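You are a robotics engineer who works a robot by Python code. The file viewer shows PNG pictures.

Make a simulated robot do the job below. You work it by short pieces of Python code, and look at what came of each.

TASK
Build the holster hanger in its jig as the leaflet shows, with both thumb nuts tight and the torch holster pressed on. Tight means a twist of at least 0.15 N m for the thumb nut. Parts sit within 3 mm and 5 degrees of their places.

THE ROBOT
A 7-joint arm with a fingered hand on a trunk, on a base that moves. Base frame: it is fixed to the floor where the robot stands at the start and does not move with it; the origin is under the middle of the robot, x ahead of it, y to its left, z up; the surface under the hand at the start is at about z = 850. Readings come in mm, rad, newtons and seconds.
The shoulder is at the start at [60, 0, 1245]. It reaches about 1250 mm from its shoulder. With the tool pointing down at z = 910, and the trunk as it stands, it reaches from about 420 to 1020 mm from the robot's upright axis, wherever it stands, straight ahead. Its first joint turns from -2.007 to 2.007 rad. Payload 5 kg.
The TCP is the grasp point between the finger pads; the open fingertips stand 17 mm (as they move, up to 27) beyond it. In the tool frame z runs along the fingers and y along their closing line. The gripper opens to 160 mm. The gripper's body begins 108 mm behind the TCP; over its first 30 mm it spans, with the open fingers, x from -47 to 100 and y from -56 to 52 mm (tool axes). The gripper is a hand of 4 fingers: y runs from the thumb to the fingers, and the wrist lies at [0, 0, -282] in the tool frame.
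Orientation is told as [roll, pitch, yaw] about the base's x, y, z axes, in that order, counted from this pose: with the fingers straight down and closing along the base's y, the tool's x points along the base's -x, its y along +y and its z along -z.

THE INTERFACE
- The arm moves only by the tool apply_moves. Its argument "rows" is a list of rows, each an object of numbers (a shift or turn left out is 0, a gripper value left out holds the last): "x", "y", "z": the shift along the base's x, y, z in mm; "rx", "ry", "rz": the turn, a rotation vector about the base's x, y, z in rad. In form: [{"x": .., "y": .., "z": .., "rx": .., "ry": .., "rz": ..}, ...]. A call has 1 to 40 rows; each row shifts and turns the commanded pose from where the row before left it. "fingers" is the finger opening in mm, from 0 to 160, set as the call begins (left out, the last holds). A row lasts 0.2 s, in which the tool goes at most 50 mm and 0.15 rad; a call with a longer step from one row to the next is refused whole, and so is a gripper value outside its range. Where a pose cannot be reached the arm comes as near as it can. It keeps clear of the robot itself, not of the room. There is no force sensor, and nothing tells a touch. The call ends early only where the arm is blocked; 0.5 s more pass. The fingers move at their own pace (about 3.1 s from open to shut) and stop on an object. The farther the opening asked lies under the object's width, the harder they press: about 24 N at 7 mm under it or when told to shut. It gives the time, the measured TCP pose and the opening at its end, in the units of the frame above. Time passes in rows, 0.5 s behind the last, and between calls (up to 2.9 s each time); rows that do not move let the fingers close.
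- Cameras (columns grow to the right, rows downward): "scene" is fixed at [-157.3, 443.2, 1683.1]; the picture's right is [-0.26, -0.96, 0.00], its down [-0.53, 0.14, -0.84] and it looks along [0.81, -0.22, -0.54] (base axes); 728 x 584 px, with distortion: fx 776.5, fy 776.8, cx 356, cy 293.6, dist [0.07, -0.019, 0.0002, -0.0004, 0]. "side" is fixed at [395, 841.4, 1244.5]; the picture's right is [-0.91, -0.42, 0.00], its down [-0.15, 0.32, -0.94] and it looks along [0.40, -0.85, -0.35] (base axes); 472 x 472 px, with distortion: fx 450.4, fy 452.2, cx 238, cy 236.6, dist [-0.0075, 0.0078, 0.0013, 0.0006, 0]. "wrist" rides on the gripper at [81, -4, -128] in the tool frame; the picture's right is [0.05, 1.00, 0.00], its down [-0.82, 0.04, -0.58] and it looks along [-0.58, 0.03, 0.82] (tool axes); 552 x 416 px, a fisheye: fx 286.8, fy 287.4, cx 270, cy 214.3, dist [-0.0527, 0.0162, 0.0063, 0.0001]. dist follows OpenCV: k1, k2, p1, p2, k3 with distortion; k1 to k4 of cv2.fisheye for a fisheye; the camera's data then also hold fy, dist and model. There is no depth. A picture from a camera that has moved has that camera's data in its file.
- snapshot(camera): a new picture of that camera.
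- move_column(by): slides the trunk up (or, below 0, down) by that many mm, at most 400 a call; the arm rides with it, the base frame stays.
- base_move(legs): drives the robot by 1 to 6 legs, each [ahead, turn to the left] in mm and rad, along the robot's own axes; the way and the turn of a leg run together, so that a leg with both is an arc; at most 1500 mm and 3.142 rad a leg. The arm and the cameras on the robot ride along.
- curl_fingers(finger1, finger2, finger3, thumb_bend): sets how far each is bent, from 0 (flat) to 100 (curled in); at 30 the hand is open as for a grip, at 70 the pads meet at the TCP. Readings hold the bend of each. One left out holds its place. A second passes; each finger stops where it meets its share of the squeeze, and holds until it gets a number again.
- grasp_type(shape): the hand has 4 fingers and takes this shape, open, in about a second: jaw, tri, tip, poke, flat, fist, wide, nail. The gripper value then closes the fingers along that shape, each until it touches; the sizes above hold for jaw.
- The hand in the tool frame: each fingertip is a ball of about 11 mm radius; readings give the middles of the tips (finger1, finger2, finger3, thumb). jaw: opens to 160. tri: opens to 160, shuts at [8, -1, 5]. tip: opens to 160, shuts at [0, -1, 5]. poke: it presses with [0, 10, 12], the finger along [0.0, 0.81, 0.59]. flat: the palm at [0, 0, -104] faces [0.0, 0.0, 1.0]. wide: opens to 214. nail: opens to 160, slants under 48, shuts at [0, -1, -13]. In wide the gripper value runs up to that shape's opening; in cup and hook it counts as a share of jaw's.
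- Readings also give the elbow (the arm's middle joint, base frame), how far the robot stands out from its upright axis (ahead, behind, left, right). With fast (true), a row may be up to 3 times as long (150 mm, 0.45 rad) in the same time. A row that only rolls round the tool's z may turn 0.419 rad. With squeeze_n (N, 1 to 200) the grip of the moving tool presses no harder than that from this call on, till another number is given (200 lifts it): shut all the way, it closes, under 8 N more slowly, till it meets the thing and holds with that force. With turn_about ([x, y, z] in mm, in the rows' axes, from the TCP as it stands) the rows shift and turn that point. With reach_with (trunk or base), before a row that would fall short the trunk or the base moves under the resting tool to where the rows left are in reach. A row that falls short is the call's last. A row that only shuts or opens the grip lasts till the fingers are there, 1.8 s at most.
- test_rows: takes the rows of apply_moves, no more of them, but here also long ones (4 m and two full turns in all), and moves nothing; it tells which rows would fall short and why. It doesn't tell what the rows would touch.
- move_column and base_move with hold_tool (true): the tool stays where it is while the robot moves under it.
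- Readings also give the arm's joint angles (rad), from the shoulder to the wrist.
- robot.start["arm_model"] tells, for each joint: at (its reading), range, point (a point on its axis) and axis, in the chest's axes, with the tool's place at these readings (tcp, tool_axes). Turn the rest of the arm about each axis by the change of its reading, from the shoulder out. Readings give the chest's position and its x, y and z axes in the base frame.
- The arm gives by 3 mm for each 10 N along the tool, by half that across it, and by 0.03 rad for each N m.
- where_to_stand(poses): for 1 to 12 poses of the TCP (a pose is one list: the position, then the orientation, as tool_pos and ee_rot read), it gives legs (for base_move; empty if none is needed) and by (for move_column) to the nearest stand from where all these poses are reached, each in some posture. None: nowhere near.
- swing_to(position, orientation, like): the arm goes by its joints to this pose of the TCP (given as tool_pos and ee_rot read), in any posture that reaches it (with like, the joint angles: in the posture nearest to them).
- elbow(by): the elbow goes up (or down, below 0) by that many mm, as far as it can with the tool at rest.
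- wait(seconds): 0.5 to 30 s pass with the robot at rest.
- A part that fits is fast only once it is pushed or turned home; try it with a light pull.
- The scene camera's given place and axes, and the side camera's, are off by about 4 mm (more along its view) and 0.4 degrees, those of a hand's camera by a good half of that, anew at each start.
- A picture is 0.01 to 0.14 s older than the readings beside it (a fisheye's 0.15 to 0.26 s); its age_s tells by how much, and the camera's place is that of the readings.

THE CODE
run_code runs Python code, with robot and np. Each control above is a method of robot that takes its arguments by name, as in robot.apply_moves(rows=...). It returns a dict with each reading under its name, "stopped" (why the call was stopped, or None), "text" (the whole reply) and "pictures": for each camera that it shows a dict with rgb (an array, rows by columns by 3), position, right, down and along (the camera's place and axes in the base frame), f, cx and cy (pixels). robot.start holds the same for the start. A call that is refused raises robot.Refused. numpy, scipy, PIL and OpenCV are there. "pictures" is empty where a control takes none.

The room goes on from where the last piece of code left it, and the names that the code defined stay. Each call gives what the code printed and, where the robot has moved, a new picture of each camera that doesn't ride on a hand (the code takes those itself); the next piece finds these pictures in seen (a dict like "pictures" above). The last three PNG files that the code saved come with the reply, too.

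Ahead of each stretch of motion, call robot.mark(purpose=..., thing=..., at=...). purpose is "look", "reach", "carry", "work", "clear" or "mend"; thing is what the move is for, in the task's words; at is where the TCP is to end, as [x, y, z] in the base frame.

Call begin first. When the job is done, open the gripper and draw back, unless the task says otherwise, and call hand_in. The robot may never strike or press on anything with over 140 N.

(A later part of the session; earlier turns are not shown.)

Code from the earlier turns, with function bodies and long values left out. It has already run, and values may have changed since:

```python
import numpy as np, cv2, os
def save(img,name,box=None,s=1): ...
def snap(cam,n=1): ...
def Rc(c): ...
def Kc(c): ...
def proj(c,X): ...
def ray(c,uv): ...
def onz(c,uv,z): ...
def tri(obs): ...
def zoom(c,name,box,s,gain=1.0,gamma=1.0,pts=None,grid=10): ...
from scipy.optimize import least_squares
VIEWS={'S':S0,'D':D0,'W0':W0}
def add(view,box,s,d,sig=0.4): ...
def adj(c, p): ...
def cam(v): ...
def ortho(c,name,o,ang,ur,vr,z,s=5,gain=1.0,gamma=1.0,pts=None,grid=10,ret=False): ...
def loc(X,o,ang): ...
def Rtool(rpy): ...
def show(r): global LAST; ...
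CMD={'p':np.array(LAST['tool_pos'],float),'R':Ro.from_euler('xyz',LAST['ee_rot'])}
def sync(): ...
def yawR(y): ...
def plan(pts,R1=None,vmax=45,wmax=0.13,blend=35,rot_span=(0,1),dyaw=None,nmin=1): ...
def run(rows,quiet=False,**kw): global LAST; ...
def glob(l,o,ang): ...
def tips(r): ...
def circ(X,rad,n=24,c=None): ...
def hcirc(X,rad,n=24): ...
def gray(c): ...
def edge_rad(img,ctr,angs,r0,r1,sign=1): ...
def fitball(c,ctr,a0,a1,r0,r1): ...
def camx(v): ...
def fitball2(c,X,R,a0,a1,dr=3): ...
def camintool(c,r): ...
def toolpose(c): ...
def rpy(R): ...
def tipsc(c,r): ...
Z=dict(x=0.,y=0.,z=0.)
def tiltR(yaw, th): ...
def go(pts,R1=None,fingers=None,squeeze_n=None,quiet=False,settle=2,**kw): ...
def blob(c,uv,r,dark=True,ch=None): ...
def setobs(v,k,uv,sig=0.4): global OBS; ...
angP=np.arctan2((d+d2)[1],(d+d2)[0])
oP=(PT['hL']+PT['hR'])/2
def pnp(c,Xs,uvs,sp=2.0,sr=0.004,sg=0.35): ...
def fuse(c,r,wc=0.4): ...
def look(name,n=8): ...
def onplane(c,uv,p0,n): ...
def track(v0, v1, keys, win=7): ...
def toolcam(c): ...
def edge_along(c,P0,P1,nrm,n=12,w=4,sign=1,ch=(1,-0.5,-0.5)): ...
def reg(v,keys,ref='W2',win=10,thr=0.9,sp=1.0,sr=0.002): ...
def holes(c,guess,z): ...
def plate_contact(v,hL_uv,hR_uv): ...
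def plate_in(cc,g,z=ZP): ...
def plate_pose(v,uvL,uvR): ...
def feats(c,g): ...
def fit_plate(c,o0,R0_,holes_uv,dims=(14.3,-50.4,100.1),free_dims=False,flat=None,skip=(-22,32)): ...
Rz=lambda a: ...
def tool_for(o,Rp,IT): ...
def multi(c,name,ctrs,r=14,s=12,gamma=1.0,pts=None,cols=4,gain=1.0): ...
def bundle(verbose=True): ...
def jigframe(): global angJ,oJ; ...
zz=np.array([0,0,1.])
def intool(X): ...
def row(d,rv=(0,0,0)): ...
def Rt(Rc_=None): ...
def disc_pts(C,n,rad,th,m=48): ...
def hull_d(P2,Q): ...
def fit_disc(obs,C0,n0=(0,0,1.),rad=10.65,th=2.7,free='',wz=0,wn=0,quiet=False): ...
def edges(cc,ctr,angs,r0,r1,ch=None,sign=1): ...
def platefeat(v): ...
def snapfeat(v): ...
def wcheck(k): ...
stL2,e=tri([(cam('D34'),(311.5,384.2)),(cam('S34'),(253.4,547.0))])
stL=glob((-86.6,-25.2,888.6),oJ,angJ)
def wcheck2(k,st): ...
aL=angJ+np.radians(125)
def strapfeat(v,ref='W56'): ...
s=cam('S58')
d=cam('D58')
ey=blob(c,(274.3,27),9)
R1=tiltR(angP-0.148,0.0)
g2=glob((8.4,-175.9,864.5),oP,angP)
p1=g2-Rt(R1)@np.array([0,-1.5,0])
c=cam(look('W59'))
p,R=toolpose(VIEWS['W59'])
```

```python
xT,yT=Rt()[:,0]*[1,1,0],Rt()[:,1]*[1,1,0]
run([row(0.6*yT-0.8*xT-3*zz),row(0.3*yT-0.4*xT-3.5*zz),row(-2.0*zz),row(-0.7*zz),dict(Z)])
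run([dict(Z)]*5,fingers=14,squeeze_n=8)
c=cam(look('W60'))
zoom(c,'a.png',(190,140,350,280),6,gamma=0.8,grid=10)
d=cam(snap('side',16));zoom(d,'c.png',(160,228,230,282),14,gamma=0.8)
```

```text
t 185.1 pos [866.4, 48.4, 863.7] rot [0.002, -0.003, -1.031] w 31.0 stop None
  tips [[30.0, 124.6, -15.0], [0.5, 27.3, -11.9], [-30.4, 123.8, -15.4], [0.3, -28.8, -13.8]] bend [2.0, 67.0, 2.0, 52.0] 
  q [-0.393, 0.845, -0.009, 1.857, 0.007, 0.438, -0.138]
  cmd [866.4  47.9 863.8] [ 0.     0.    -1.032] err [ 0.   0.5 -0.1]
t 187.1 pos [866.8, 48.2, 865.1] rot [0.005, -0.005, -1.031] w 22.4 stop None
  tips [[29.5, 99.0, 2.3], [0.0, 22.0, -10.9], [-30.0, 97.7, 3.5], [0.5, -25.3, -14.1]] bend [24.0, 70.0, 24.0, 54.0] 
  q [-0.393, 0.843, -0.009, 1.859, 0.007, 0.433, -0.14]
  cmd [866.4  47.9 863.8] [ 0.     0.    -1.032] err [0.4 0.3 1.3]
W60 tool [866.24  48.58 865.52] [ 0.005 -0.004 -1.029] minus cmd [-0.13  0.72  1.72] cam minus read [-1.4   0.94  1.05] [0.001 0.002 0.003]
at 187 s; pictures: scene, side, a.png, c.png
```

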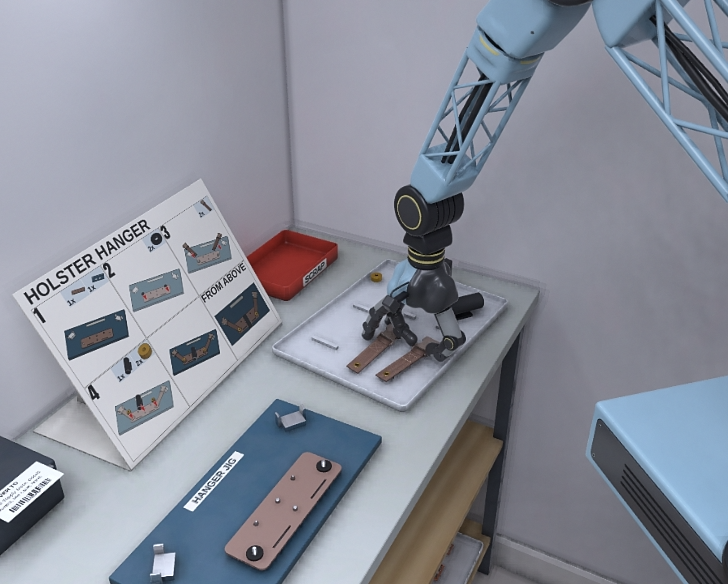

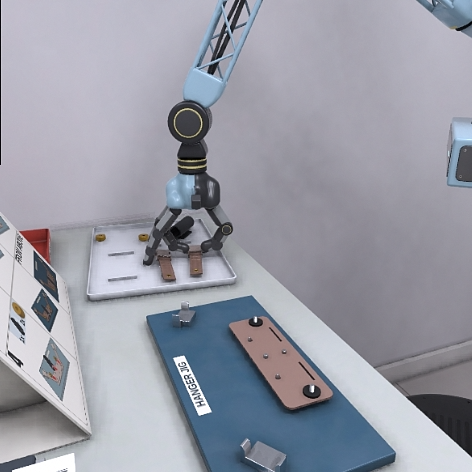

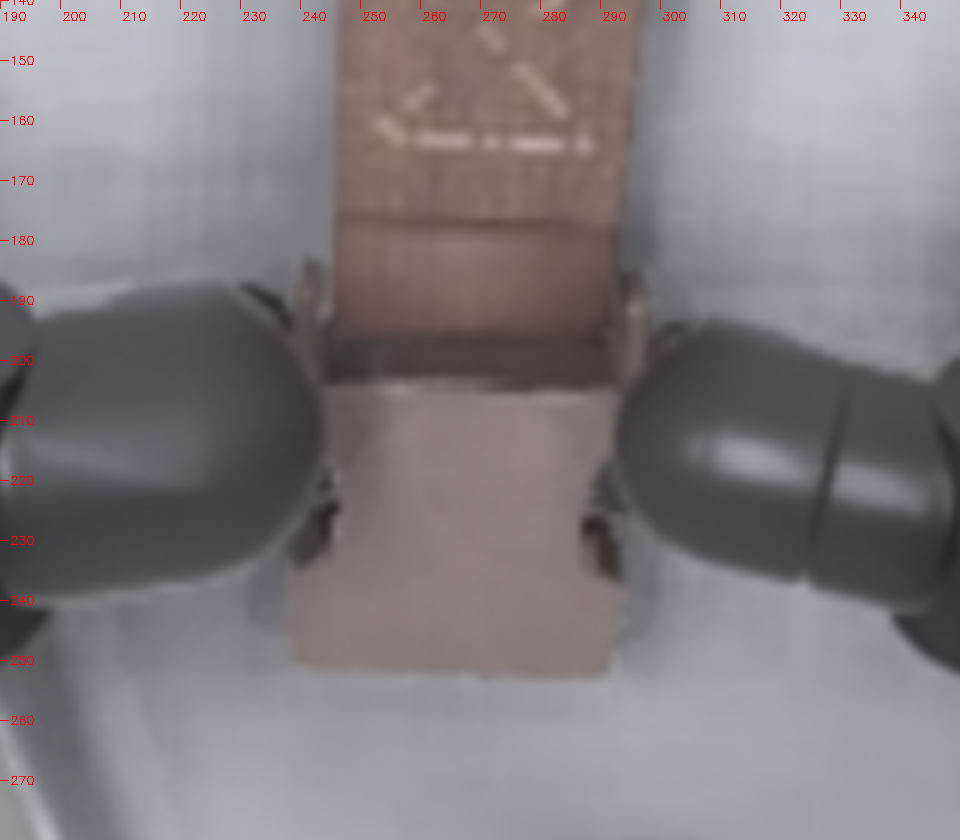

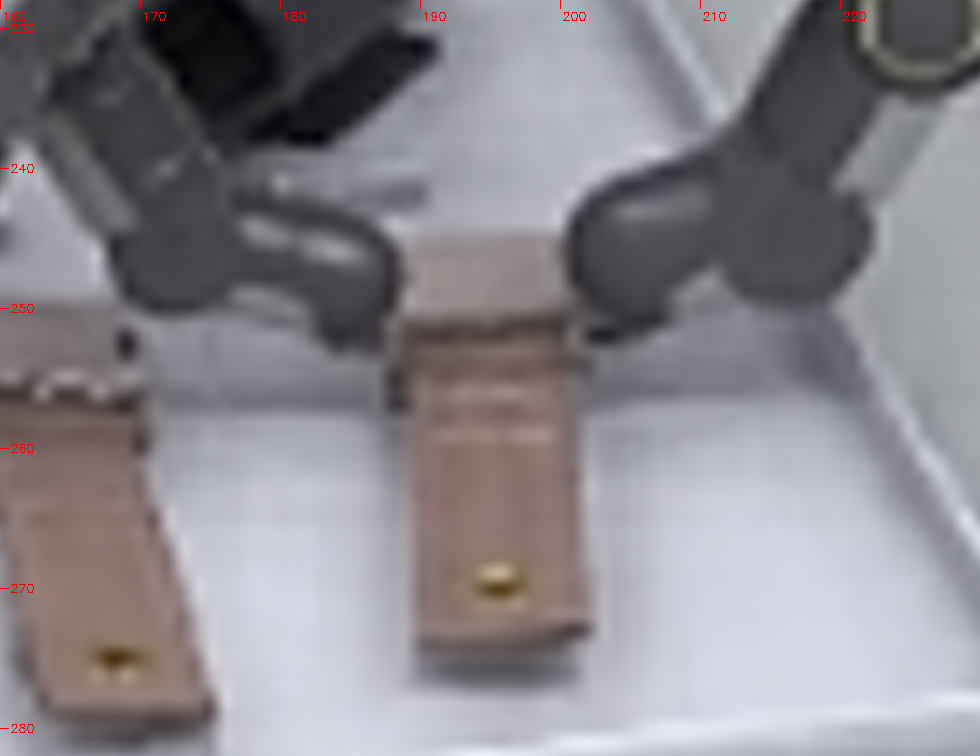

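```python
gL=stL+89.5*np.array([np.cos(aL),np.sin(aL),0]);gL[2]=884.5
robot.mark(purpose='carry',thing='strap',at=list(map(float,gL)))
run([row(2*zz),row(4*zz),row(4*zz),row(2*zz),dict(Z),dict(Z)])
c=cam(look('W61'))
zoom(c,'a.png',(190,0,350,270),4,gamma=0.8,grid=10)
d=cam(snap('side',16));zoom(d,'c.png',(160,222,230,282),14,gamma=0.8)
def strapfeat(v,ref,boxes,m=8):
    a=np.pad(gray(VIEWS[ref]),m,'edge').astype(np.float32);b=np.pad(gray(VIEWS[v]),m,'edge').astype(np.float32);out=[]
    for (u0,v0,u1,v1) in np.array(boxes)+m:
        T=cv2.resize(a[v0:v1,u0:u1],None,fx=10,fy=10,interpolation=cv2.INTER_CUBIC);I=cv2.resize(b[v0-m:v1+m,u0-m:u1+m],None,fx=10,fy=10,interpolation=cv2.INTER_CUBIC)
        _,mx,_,l=cv2.minMaxLoc(cv2.matchTemplate(I,T,cv2.TM_CCOEFF_NORMED));out.append((l[0]/10-m,l[1]/10-m,round(mx,2)))
    return np.array(out)
BX=[(263,10,297,44),(252,125,292,168),(252,190,286,210),(236,236,296,258)]
print(strapfeat('W61','W60',BX))
```

```text
t 188.3 pos [866.0, 48.8, 876.6] rot [0.001, -0.005, -1.032] w 22.4 stop None
  tips [[29.8, 96.3, 3.7], [0.0, 22.0, -10.9], [-30.3, 96.4, 3.8], [0.5, -25.3, -14.1]] bend [26.0, 70.0, 26.0, 54.0] 
  q [-0.393, 0.826, -0.009, 1.861, 0.005, 0.456, -0.138]
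  cmd [866.4  47.9 875.8] [ 0.     0.    -1.032] err [-0.4  0.9  0.8]
W61 tool [865.99  48.13 876.52] [ 0.    -0.004 -1.03 ] minus cmd [-0.39  0.27  0.72] cam minus read [-0.03 -1.68 -0.2 ] [-0.001  0.001  0.004]
[[ 0.1   0.1   0.8 ]
 [ 0.1   0.    1.  ]
 [ 0.    0.    1.  ]
 [ 0.3  -0.1   0.97]]
at 188 s; pictures: scene, side, a.png, c.png
```

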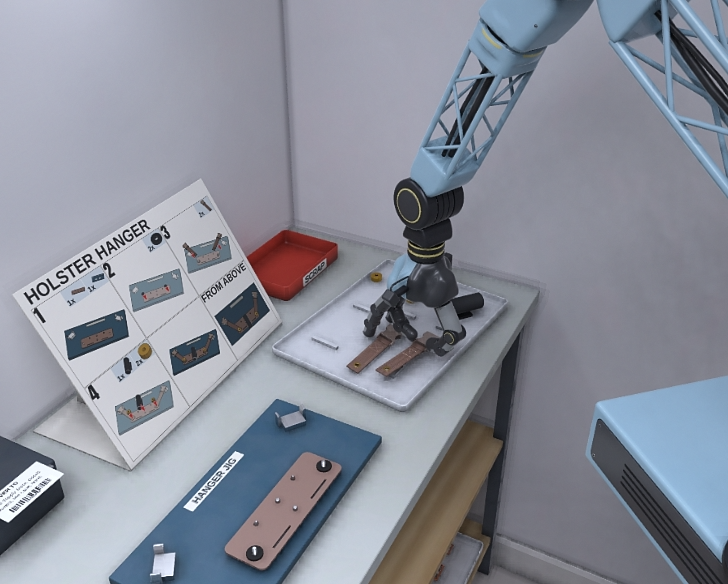

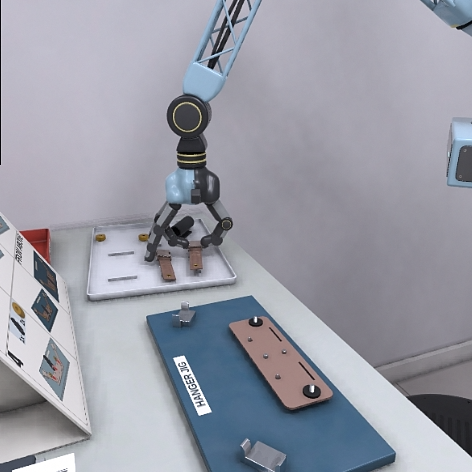

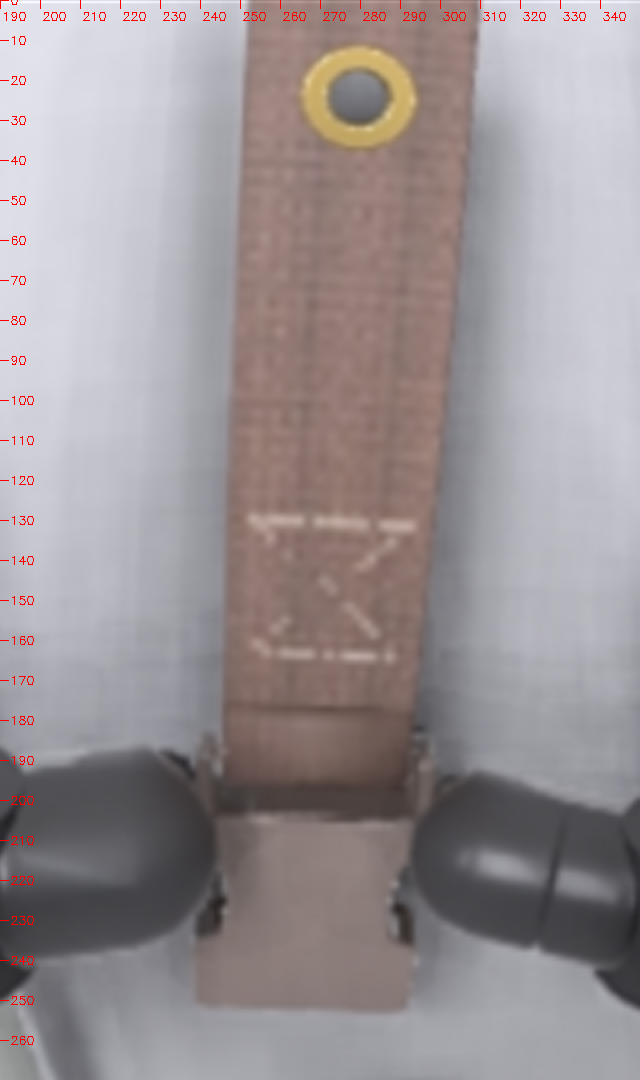

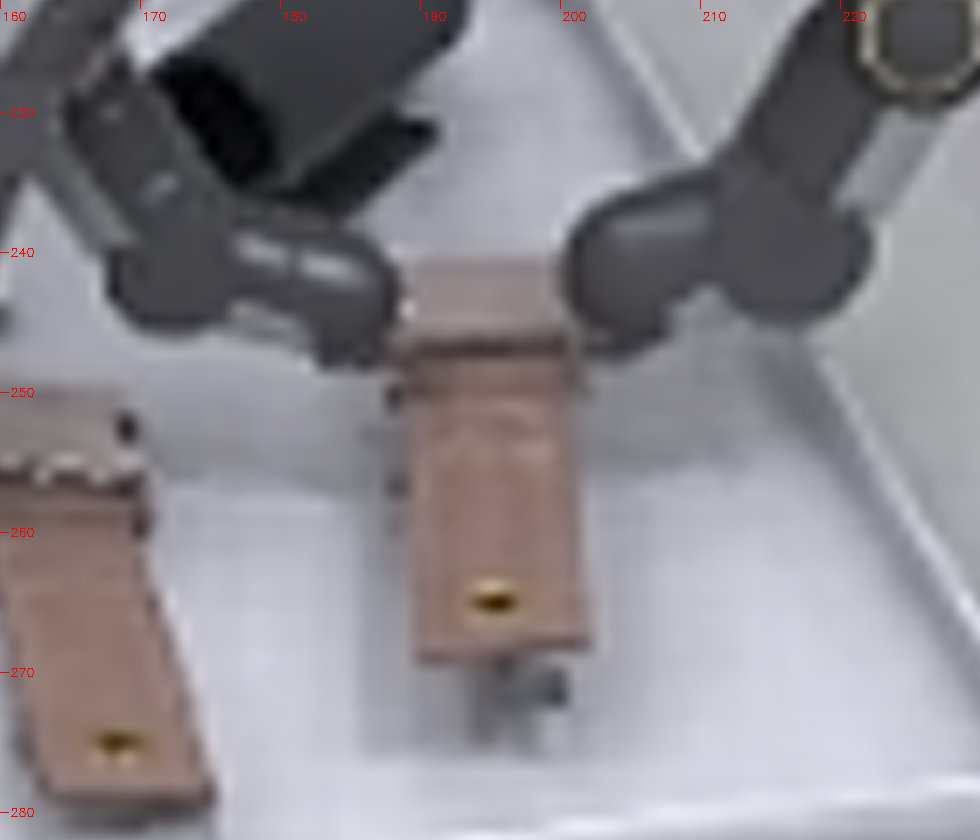

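```python
p,R=toolpose(VIEWS['W61']);c=cam('W61');tc=toolcam(VIEWS['W61'])
ey=blob(c,(279.6,24.2),9,ch=[-1,-0.5,1.5],dark=False);print(ey)
d=cam(snap('side',16));s=cam(snap('scene',16))
X,e=tri([(c,ey),(d,(195.3,264.8))]);print('eyelet in tool',(X-p)@R,e)
eT=onz(tc,ey,1.8)[0];bT=onz(tc,[(239.2,250.2),(291.6,252.6)],-2.8);print(eT,bT)
da=np.arctan2(-(bT.mean(0)-eT)[1],-(bT.mean(0)-eT)[0]);print('strap axis in tool',da)
R1=yawR(aL+da)
print(Rt(R1)@(bT.mean(0)-eT),np.degrees(np.arctan2(*(Rt(R1)@(bT.mean(0)-eT))[[1,0]])),np.degrees(aL))
p1=stL2-Rt(R1)@eT;p1[2]=902
rows=plan([CMD['p']+[-6,6,55],p1+[30,-30,32],p1+[0,0,8]],R1,rot_span=(0.06,0.93),blend=45)+[row(-5*zz),row(-3*zz)]+[dict(Z)]*3
print(len(rows),p1);print(robot.test_rows(rows=rows)['text'])
```

```text
[279.545  24.278]
eyelet in tool [90.514 -0.003  1.172] [array([1.02, 0.08]), array([0.2, 0. ])]
[90.559 -0.428  1.8  ] [[-34.756 -16.181  -2.8  ]
 [-34.879  15.531  -2.8  ]]
strap axis in tool -0.0008160224199876159
[ 17.922 124.089   4.6  ] 81.78155234474845 81.78155234474845
29 [517.021 486.733 902.   ]
every row is in reach
fingertips at the last pose, as now bent (base frame): [[417.0, 471.0, 899.0], [494.0, 491.0, 914.0], [425.0, 531.0, 899.0], [541.0, 484.0, 917.0]]
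at 188 s; pictures: scene, side
```

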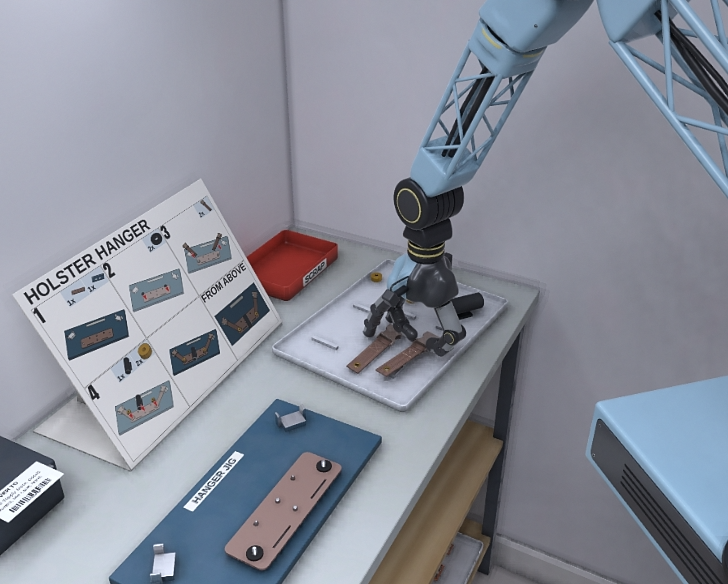

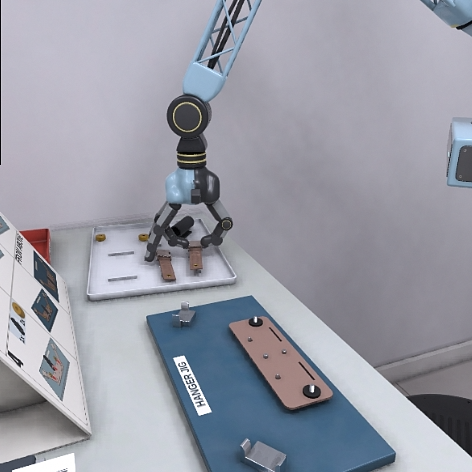

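```python
run(rows)
c=cam(look('W62'));p,R=toolpose(VIEWS['W62'])
print(strapfeat('W62','W60',BX))
zoom(c,'a.png',(190,0,350,290),3.6,gamma=0.8,grid=10,pts=proj(c,[stL2]))
zoom(c,'b.png',(255,0,305,50),16,gamma=0.8,grid=5,pts=proj(c,[stL2]))
VIEWS['D62']=snap('side',16);d=cam('D62');zoom(d,'c.png',(215,360,345,472),8,gamma=0.8)
```

```text
t 194.2 pos [515.9, 486.9, 903.3] rot [0.003, -0.003, 1.423] w 22.4 stop None
  tips [[29.8, 96.3, 3.7], [0.0, 22.0, -10.9], [-30.3, 96.4, 3.8], [0.5, -25.3, -14.1]] bend [26.0, 70.0, 26.0, 54.0] 
  q [-0.855, 0.972, 0.539, 1.602, -0.667, 0.754, -1.274]
  cmd [517.  486.7 902. ] [0.    0.    1.427] err [-1.1  0.2  1.3]
W62 tool [515.44 487.1  903.6 ] [ 0.002 -0.004  1.424] minus cmd [-1.58  0.37  1.6 ] cam minus read [-1.14  0.5   0.75] [-0.001 -0.001  0.001]
[[ 0.6   0.3   0.65]
 [ 0.3  -0.1   0.96]
 [-1.3   0.4   0.94]
 [-1.8  -1.1   0.6 ]]
at 194 s; pictures: scene, side, a.png, b.png, c.png
```

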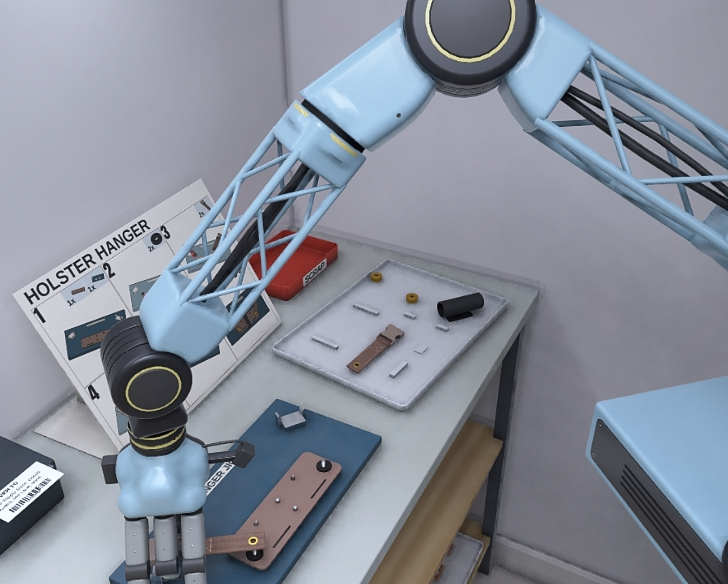

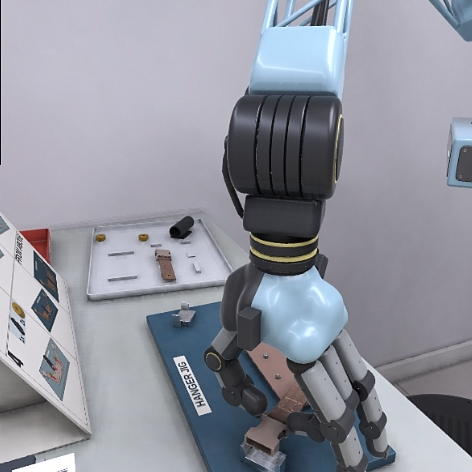

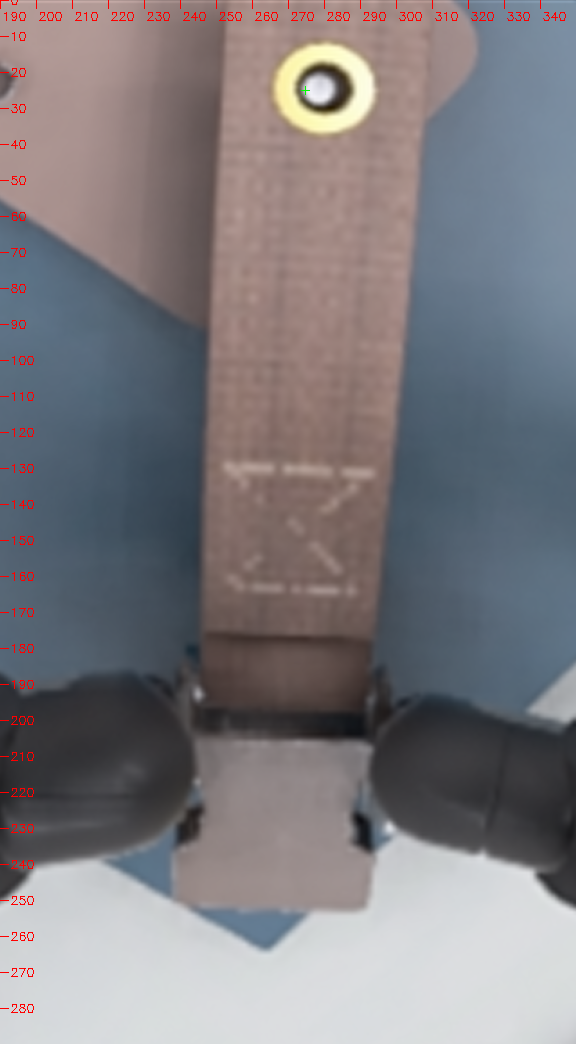

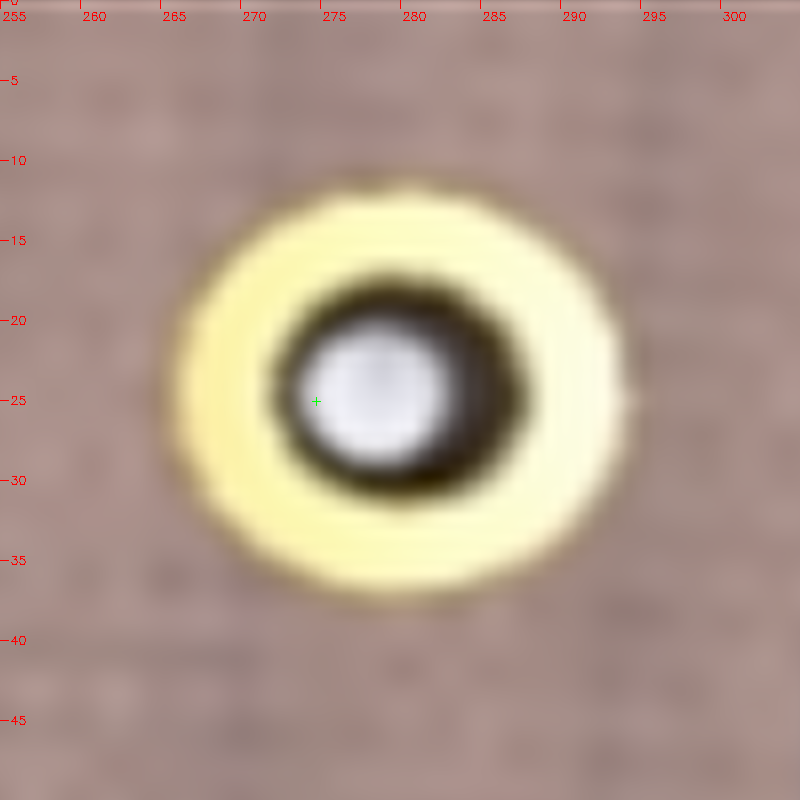

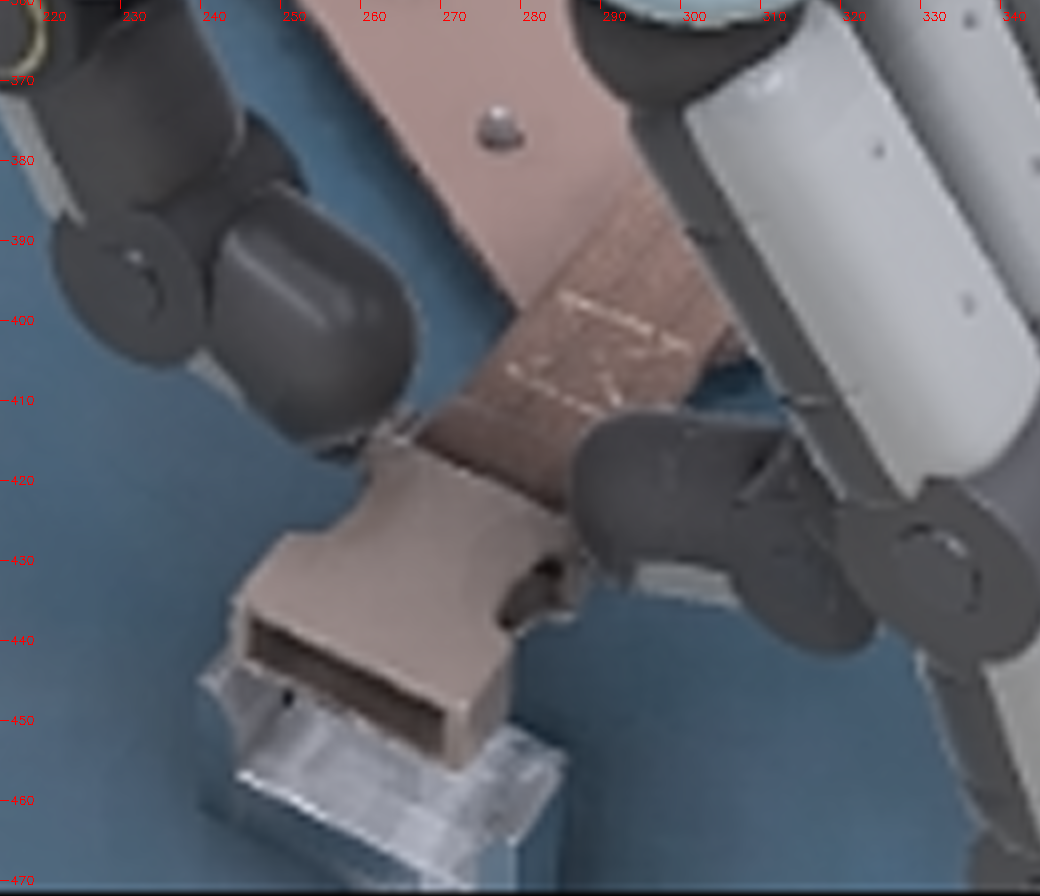

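```python
tc=toolcam(VIEWS['W62']);tc['rgb']=c['rgb']
def ringfit(cc,ctr,r0,r1,sign,z,angs=np.arange(0,360,10),ch=None):
    Q=edges(cc,ctr,angs,r0,r1,ch=ch,sign=sign);P=onz(cc,Q,z)[:,:2]
    s_=least_squares(lambda x:np.linalg.norm(P-x[:2],axis=1)-x[2],np.r_[P.mean(0),3],loss='soft_l1',f_scale=0.15);return s_.x.round(2)
eo=ringfit(tc,(279.8,24.4),10,17,-1,1.5);ei=ringfit(tc,(279.8,24.4),6,10,1,1.5);stt=ringfit(tc,(278.3,24.6),2.5,6.3,-1,p[2]-888.6)
print('eyelet outer',eo,'inner',ei,'stud',stt)
def sl(X,st,a): return loc(X,st,a).round(1)
for uv in [(244.2,435.2),(272.5,448.3)]: print('buckle top',sl(onz(d,uv,906.4)[0],stL2,aL))
for uv in [(245,443),(271.7,456.3)]: print('buckle bot',[sl(onz(d,uv,z)[0],stL2,aL) for z in (896,895,894)])
d0=cam('D34');zoom(d0,'a.png',(232,432,296,472),14,gamma=0.8,grid=5);zoom(d,'b.png',(232,425,296,472),14,gamma=0.8,grid=5)
for uv in [(244.5,456.5),(274,471)]: print('seat',sl(onz(d,uv,874.5)[0],stL2,aL))
print('wrist buckle',[sl(onz(c,uv,906.4)[0],stL2,aL) for uv in [(238.3,250.5),(291.6,253)]], 'stud by wrist',sl(onz(c,(278.3,24.6),888.6)[0],stL2,aL))
```

```text
eyelet outer [90.48 -0.2   5.97] inner [90.5  -0.22  3.46] stud [91.09 -0.61  2.11]
buckle top [127.6 -15.5 906.4]
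buckle top [126.7  15.8 906.4]
buckle bot [array([126.7, -15.1, 896. ]), array([125.8, -15.6, 895. ]), array([125. , -16.1, 894. ])]
buckle bot [array([126.6,  15.1, 896. ]), array([125.7,  14.7, 895. ]), array([124.9,  14.2, 894. ])]
seat [123.6 -17.4 874.5]
seat [122.8  16.2 874.5]
wrist buckle [array([125.8, -14.9, 906.4]), array([126.1,  17.4, 906.4])] stud by wrist [ -0.3   1.7 888.6]
at 194 s; pictures: a.png, b.png
```

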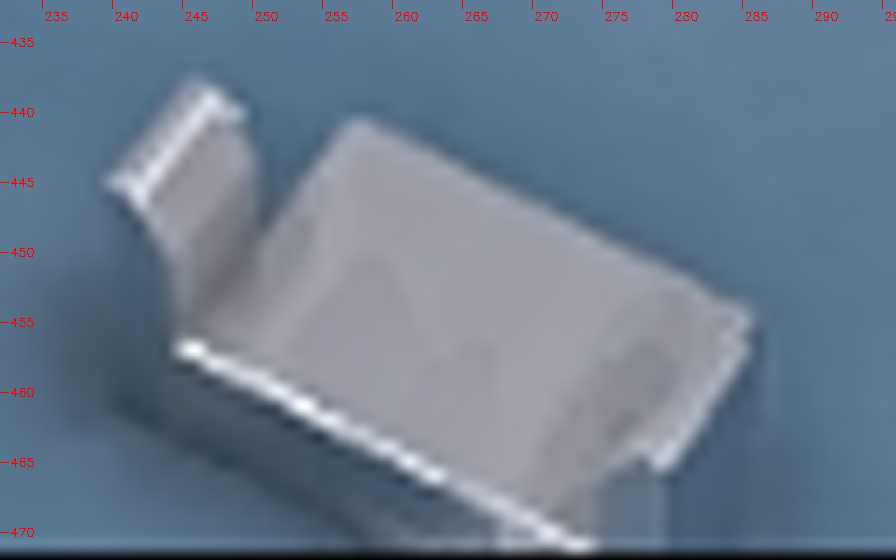

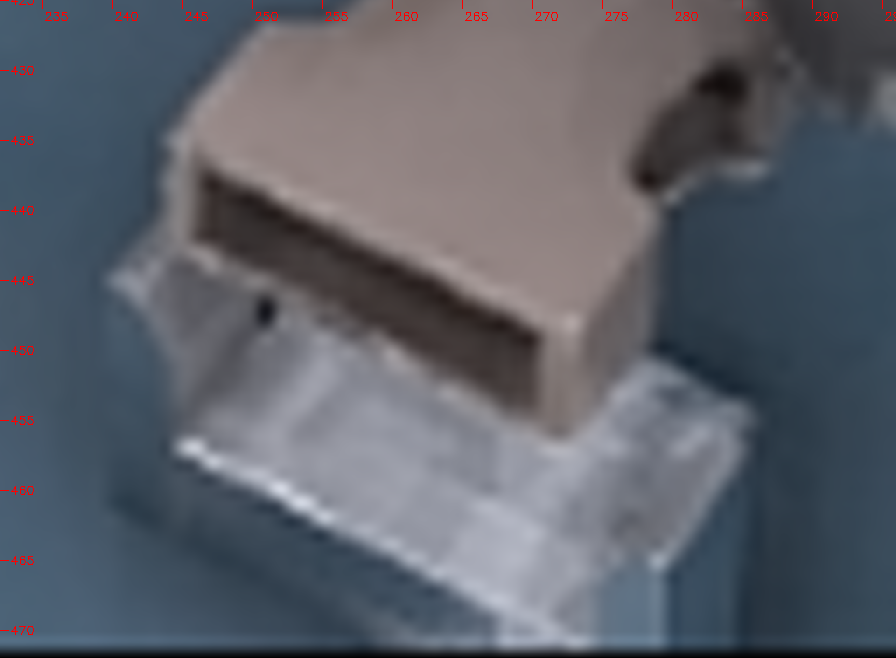

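```python
xT,yT=Rt()[:,0]*[1,1,0],Rt()[:,1]*[1,1,0]
run([row(0.4*xT-0.3*yT-3*zz),row(0.15*xT-0.1*yT-3.3*zz),row(-2.2*zz),dict(Z),dict(Z),dict(Z)])
def eyecheck(k,ctr=(279.8,24.4),ze=1.5):
    c=cam(look('W'+k));p,R=toolpose(VIEWS['W'+k]);tc=toolcam(VIEWS['W'+k]);tc['rgb']=c['rgb']
    e=blob(c,ctr,16,dark=False,ch=[1,0.5,-1.5])
    eo=ringfit(tc,e,10,17,-1,ze,ch=[1,0.5,-1.5])
    u=blob(c,e,7,dark=False,ch=[0,0,1]);stt=ringfit(tc,u,2.5,6.6,-1,p[2]-888.6,ch=[0,0,1])
    print('eyelet',e.round(1),eo,'stud',u.round(1),stt,'stud-eyelet',(stt-eo)[:2].round(2))
    zoom(c,'b.png',(e[0]-22,e[1]-22,e[0]+22,e[1]+22),16,gamma=0.8,grid=5)
    return c,stt-eo
c,off=eyecheck('63')
d=cam(snap('side',10));zoom(d,'c.png',(215,360,345,472),6,gamma=0.8)
```

```text
t 195.5 pos [516.3, 486.4, 894.8] rot [0.003, -0.003, 1.423] w 22.7 stop None
  tips [[29.4, 93.7, 5.0], [-0.2, 21.0, -12.3], [-30.2, 94.1, 4.4], [0.0, -25.0, -12.8]] bend [27.0, 70.0, 27.0, 54.0] 
  q [-0.859, 0.983, 0.534, 1.6, -0.672, 0.744, -1.271]
  cmd [517.3 486.1 893.5] [0.    0.    1.427] err [-1.   0.3  1.3]
W63 tool [516.04 486.47 894.63] [ 0.002 -0.003  1.425] minus cmd [-1.3   0.34  1.13] cam minus read [-0.66  0.17 -0.43] [-0.003 -0.     0.004]
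eyelet [278.4  24.5] [90.48 -0.75  6.08] stud [281.1  24.4] [90.79  0.41  2.05] stud-eyelet [0.31 1.16]
at 196 s; pictures: scene, side, b.png, c.png
```

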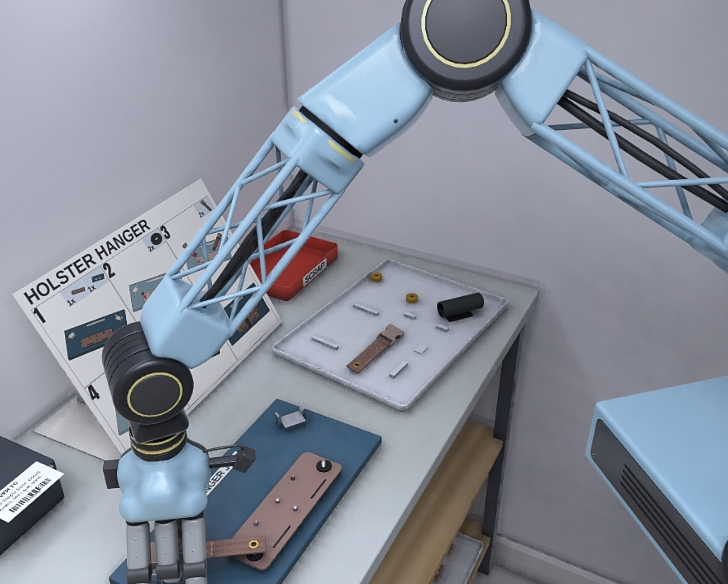

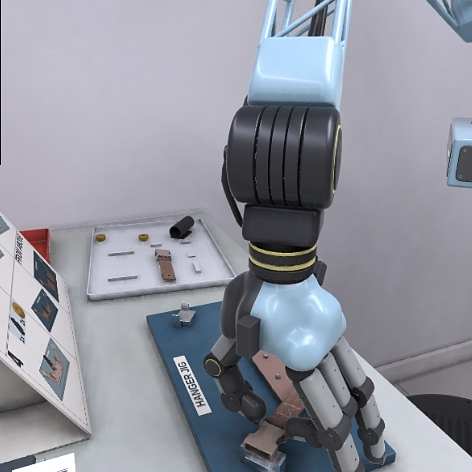

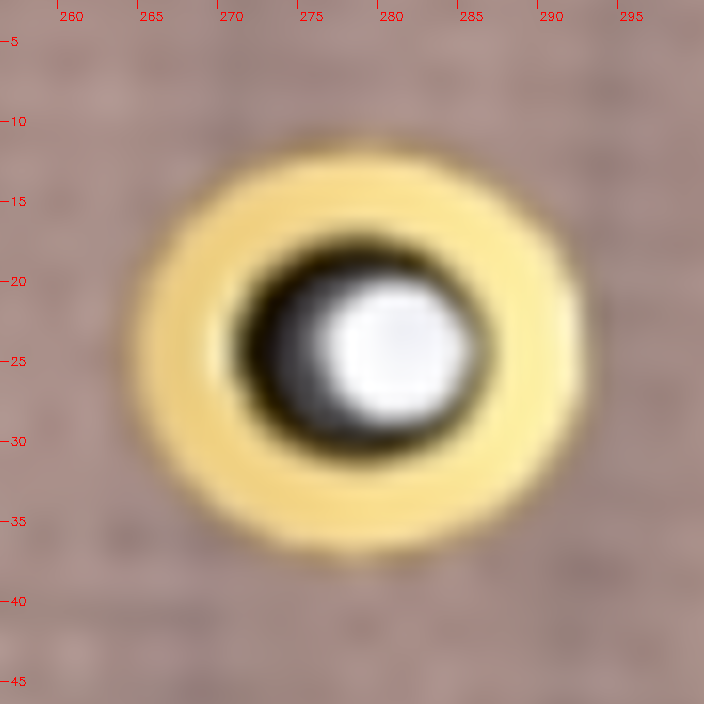

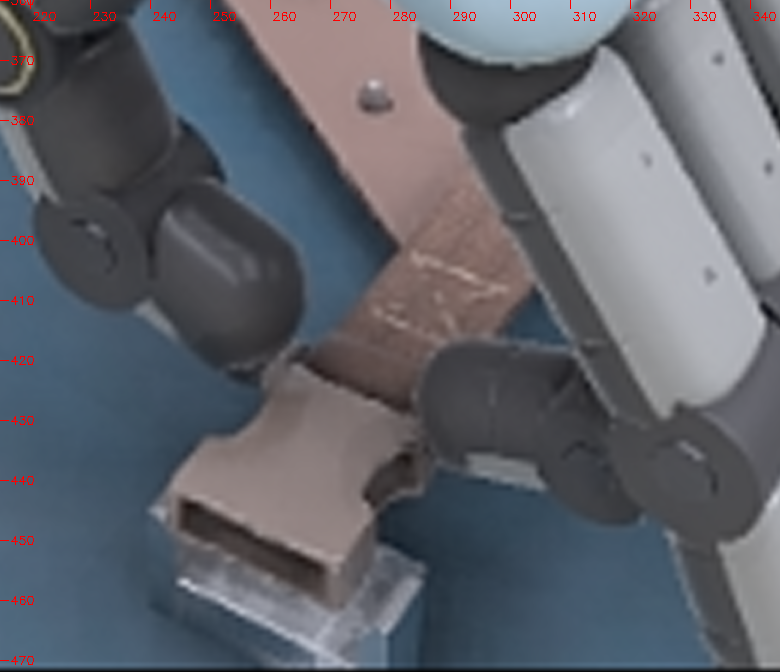

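```python
run([row(0.25*xT+0.95*yT-0.3*zz),row(-0.9*zz),row(-1.3*zz),row(-1.0*zz),dict(Z),dict(Z),dict(Z)])
c,off=eyecheck('64')
print(strapfeat('W64','W63',BX))
d=cam(snap('side',10));zoom(d,'c.png',(215,360,345,472),6,gamma=0.8)
s=cam(snap('scene',10));zoom(s,'a.png',(205,520,285,580),10,gamma=0.8)
```

```text
t 197.0 pos [515.5, 487.8, 892.0] rot [0.003, -0.003, 1.423] w 22.2 stop None
  tips [[29.4, 93.7, 5.0], [-0.2, 21.0, -12.3], [-30.2, 94.1, 4.4], [0.0, -25.0, -12.8]] bend [27.0, 70.0, 27.0, 54.0] 
  q [-0.86, 0.99, 0.531, 1.599, -0.674, 0.742, -1.269]
  cmd [516.4 486.  890. ] [0.    0.    1.427] err [-0.9  1.8  2. ]
W64 tool [515.59 487.82 891.85] [ 0.    -0.003  1.424] minus cmd [-0.77  1.8   1.85] cam minus read [ 0.22  0.06 -0.38] [-0.004  0.     0.002]
eyelet [278.4  24.5] [90.5  -0.76  6.09] stud [280.1  22.9] [91.33 -0.24  2.08] stud-eyelet [0.83 0.52]
[[-0.3  -0.6   0.89]
 [ 0.    0.    1.  ]
 [-0.1   0.    1.  ]
 [ 1.7   0.5   0.93]]
at 197 s; pictures: scene, side, b.png, c.png, a.png
```

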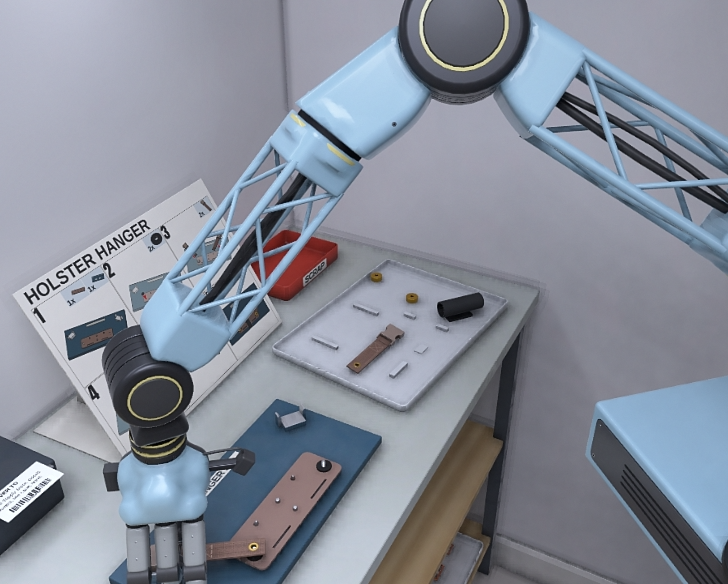

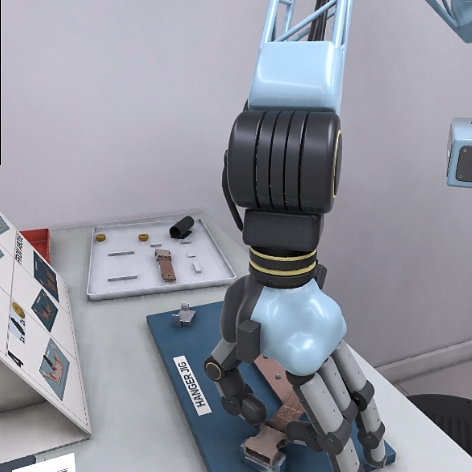

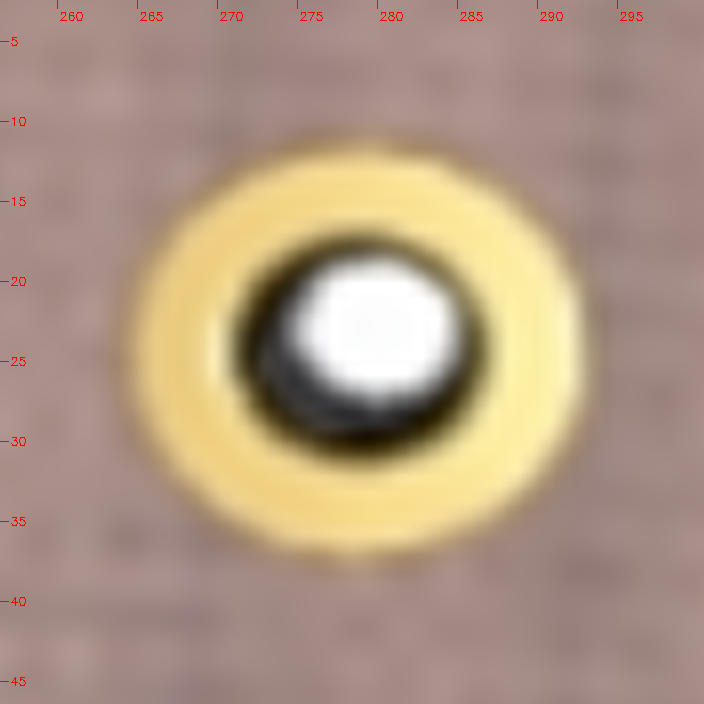

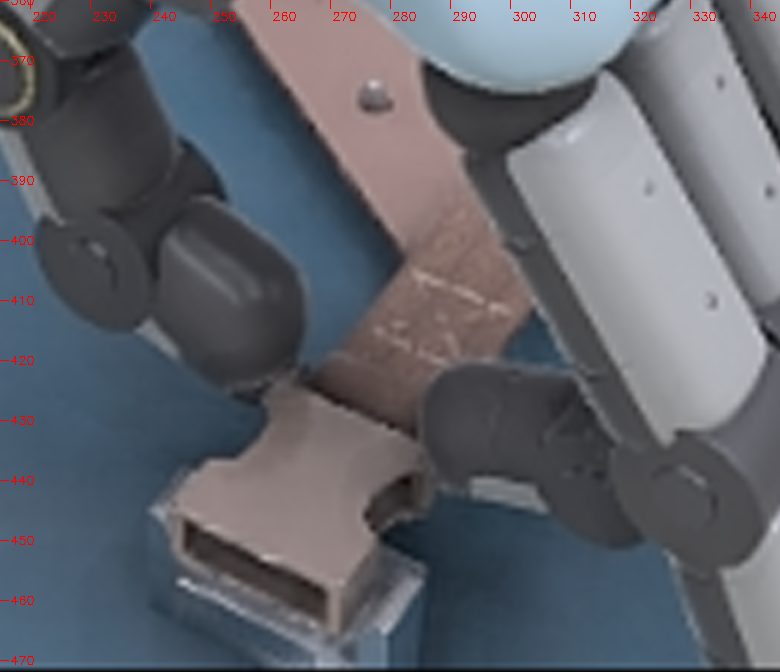

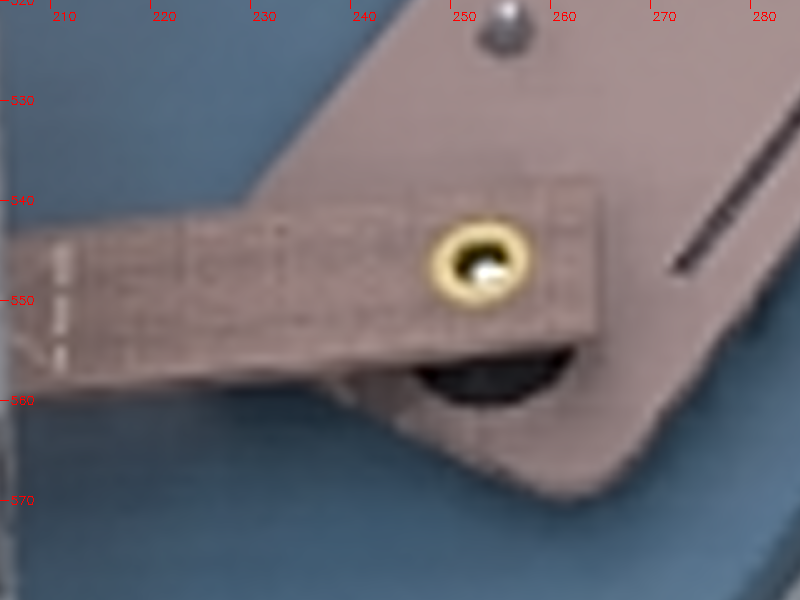

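```python
run([row(0.9*xT+0.4*yT-0.5*zz),row(0.2*xT-1.2*zz),row(-1.8*zz),row(-1.8*zz),row(-1.5*zz),row(-0.8*zz),dict(Z),dict(Z),dict(Z)])
c,off=eyecheck('65')
print(strapfeat('W65','W63',BX))
d=cam(snap('side',10));zoom(d,'c.png',(215,360,345,472),6,gamma=0.8)
s=cam(snap('scene',10));zoom(s,'a.png',(205,520,285,580),10,gamma=0.8)
```

```text
t 198.9 pos [515.3, 486.9, 884.4] rot [0.001, -0.003, 1.423] w 22.3 stop None
  tips [[29.4, 93.7, 5.0], [0.1, 22.2, -11.1], [-30.2, 94.1, 4.4], [0.0, -25.0, -12.8]] bend [27.0, 70.0, 27.0, 54.0] 
  q [-0.866, 0.997, 0.524, 1.602, -0.681, 0.728, -1.264]
  cmd [515.8 485.  882.4] [0.    0.    1.427] err [-0.5  1.9  2. ]
W65 tool [515.02 486.79 883.79] [ 0.001 -0.004  1.424] minus cmd [-0.79  1.8   1.39] cam minus read [-0.7  -0.28 -1.53] [ 0.    -0.002  0.002]
eyelet [277.3  24.4] [90.53 -0.43  6.2 ] stud [280.1  25. ] [89.84 -0.26  2.09] stud-eyelet [-0.69  0.17]
[[0.   0.1  0.86]
 [0.4  0.   1.  ]
 [0.9  0.   0.98]
 [3.6  8.   0.72]]
at 199 s; pictures: scene, side, b.png, c.png, a.png
```

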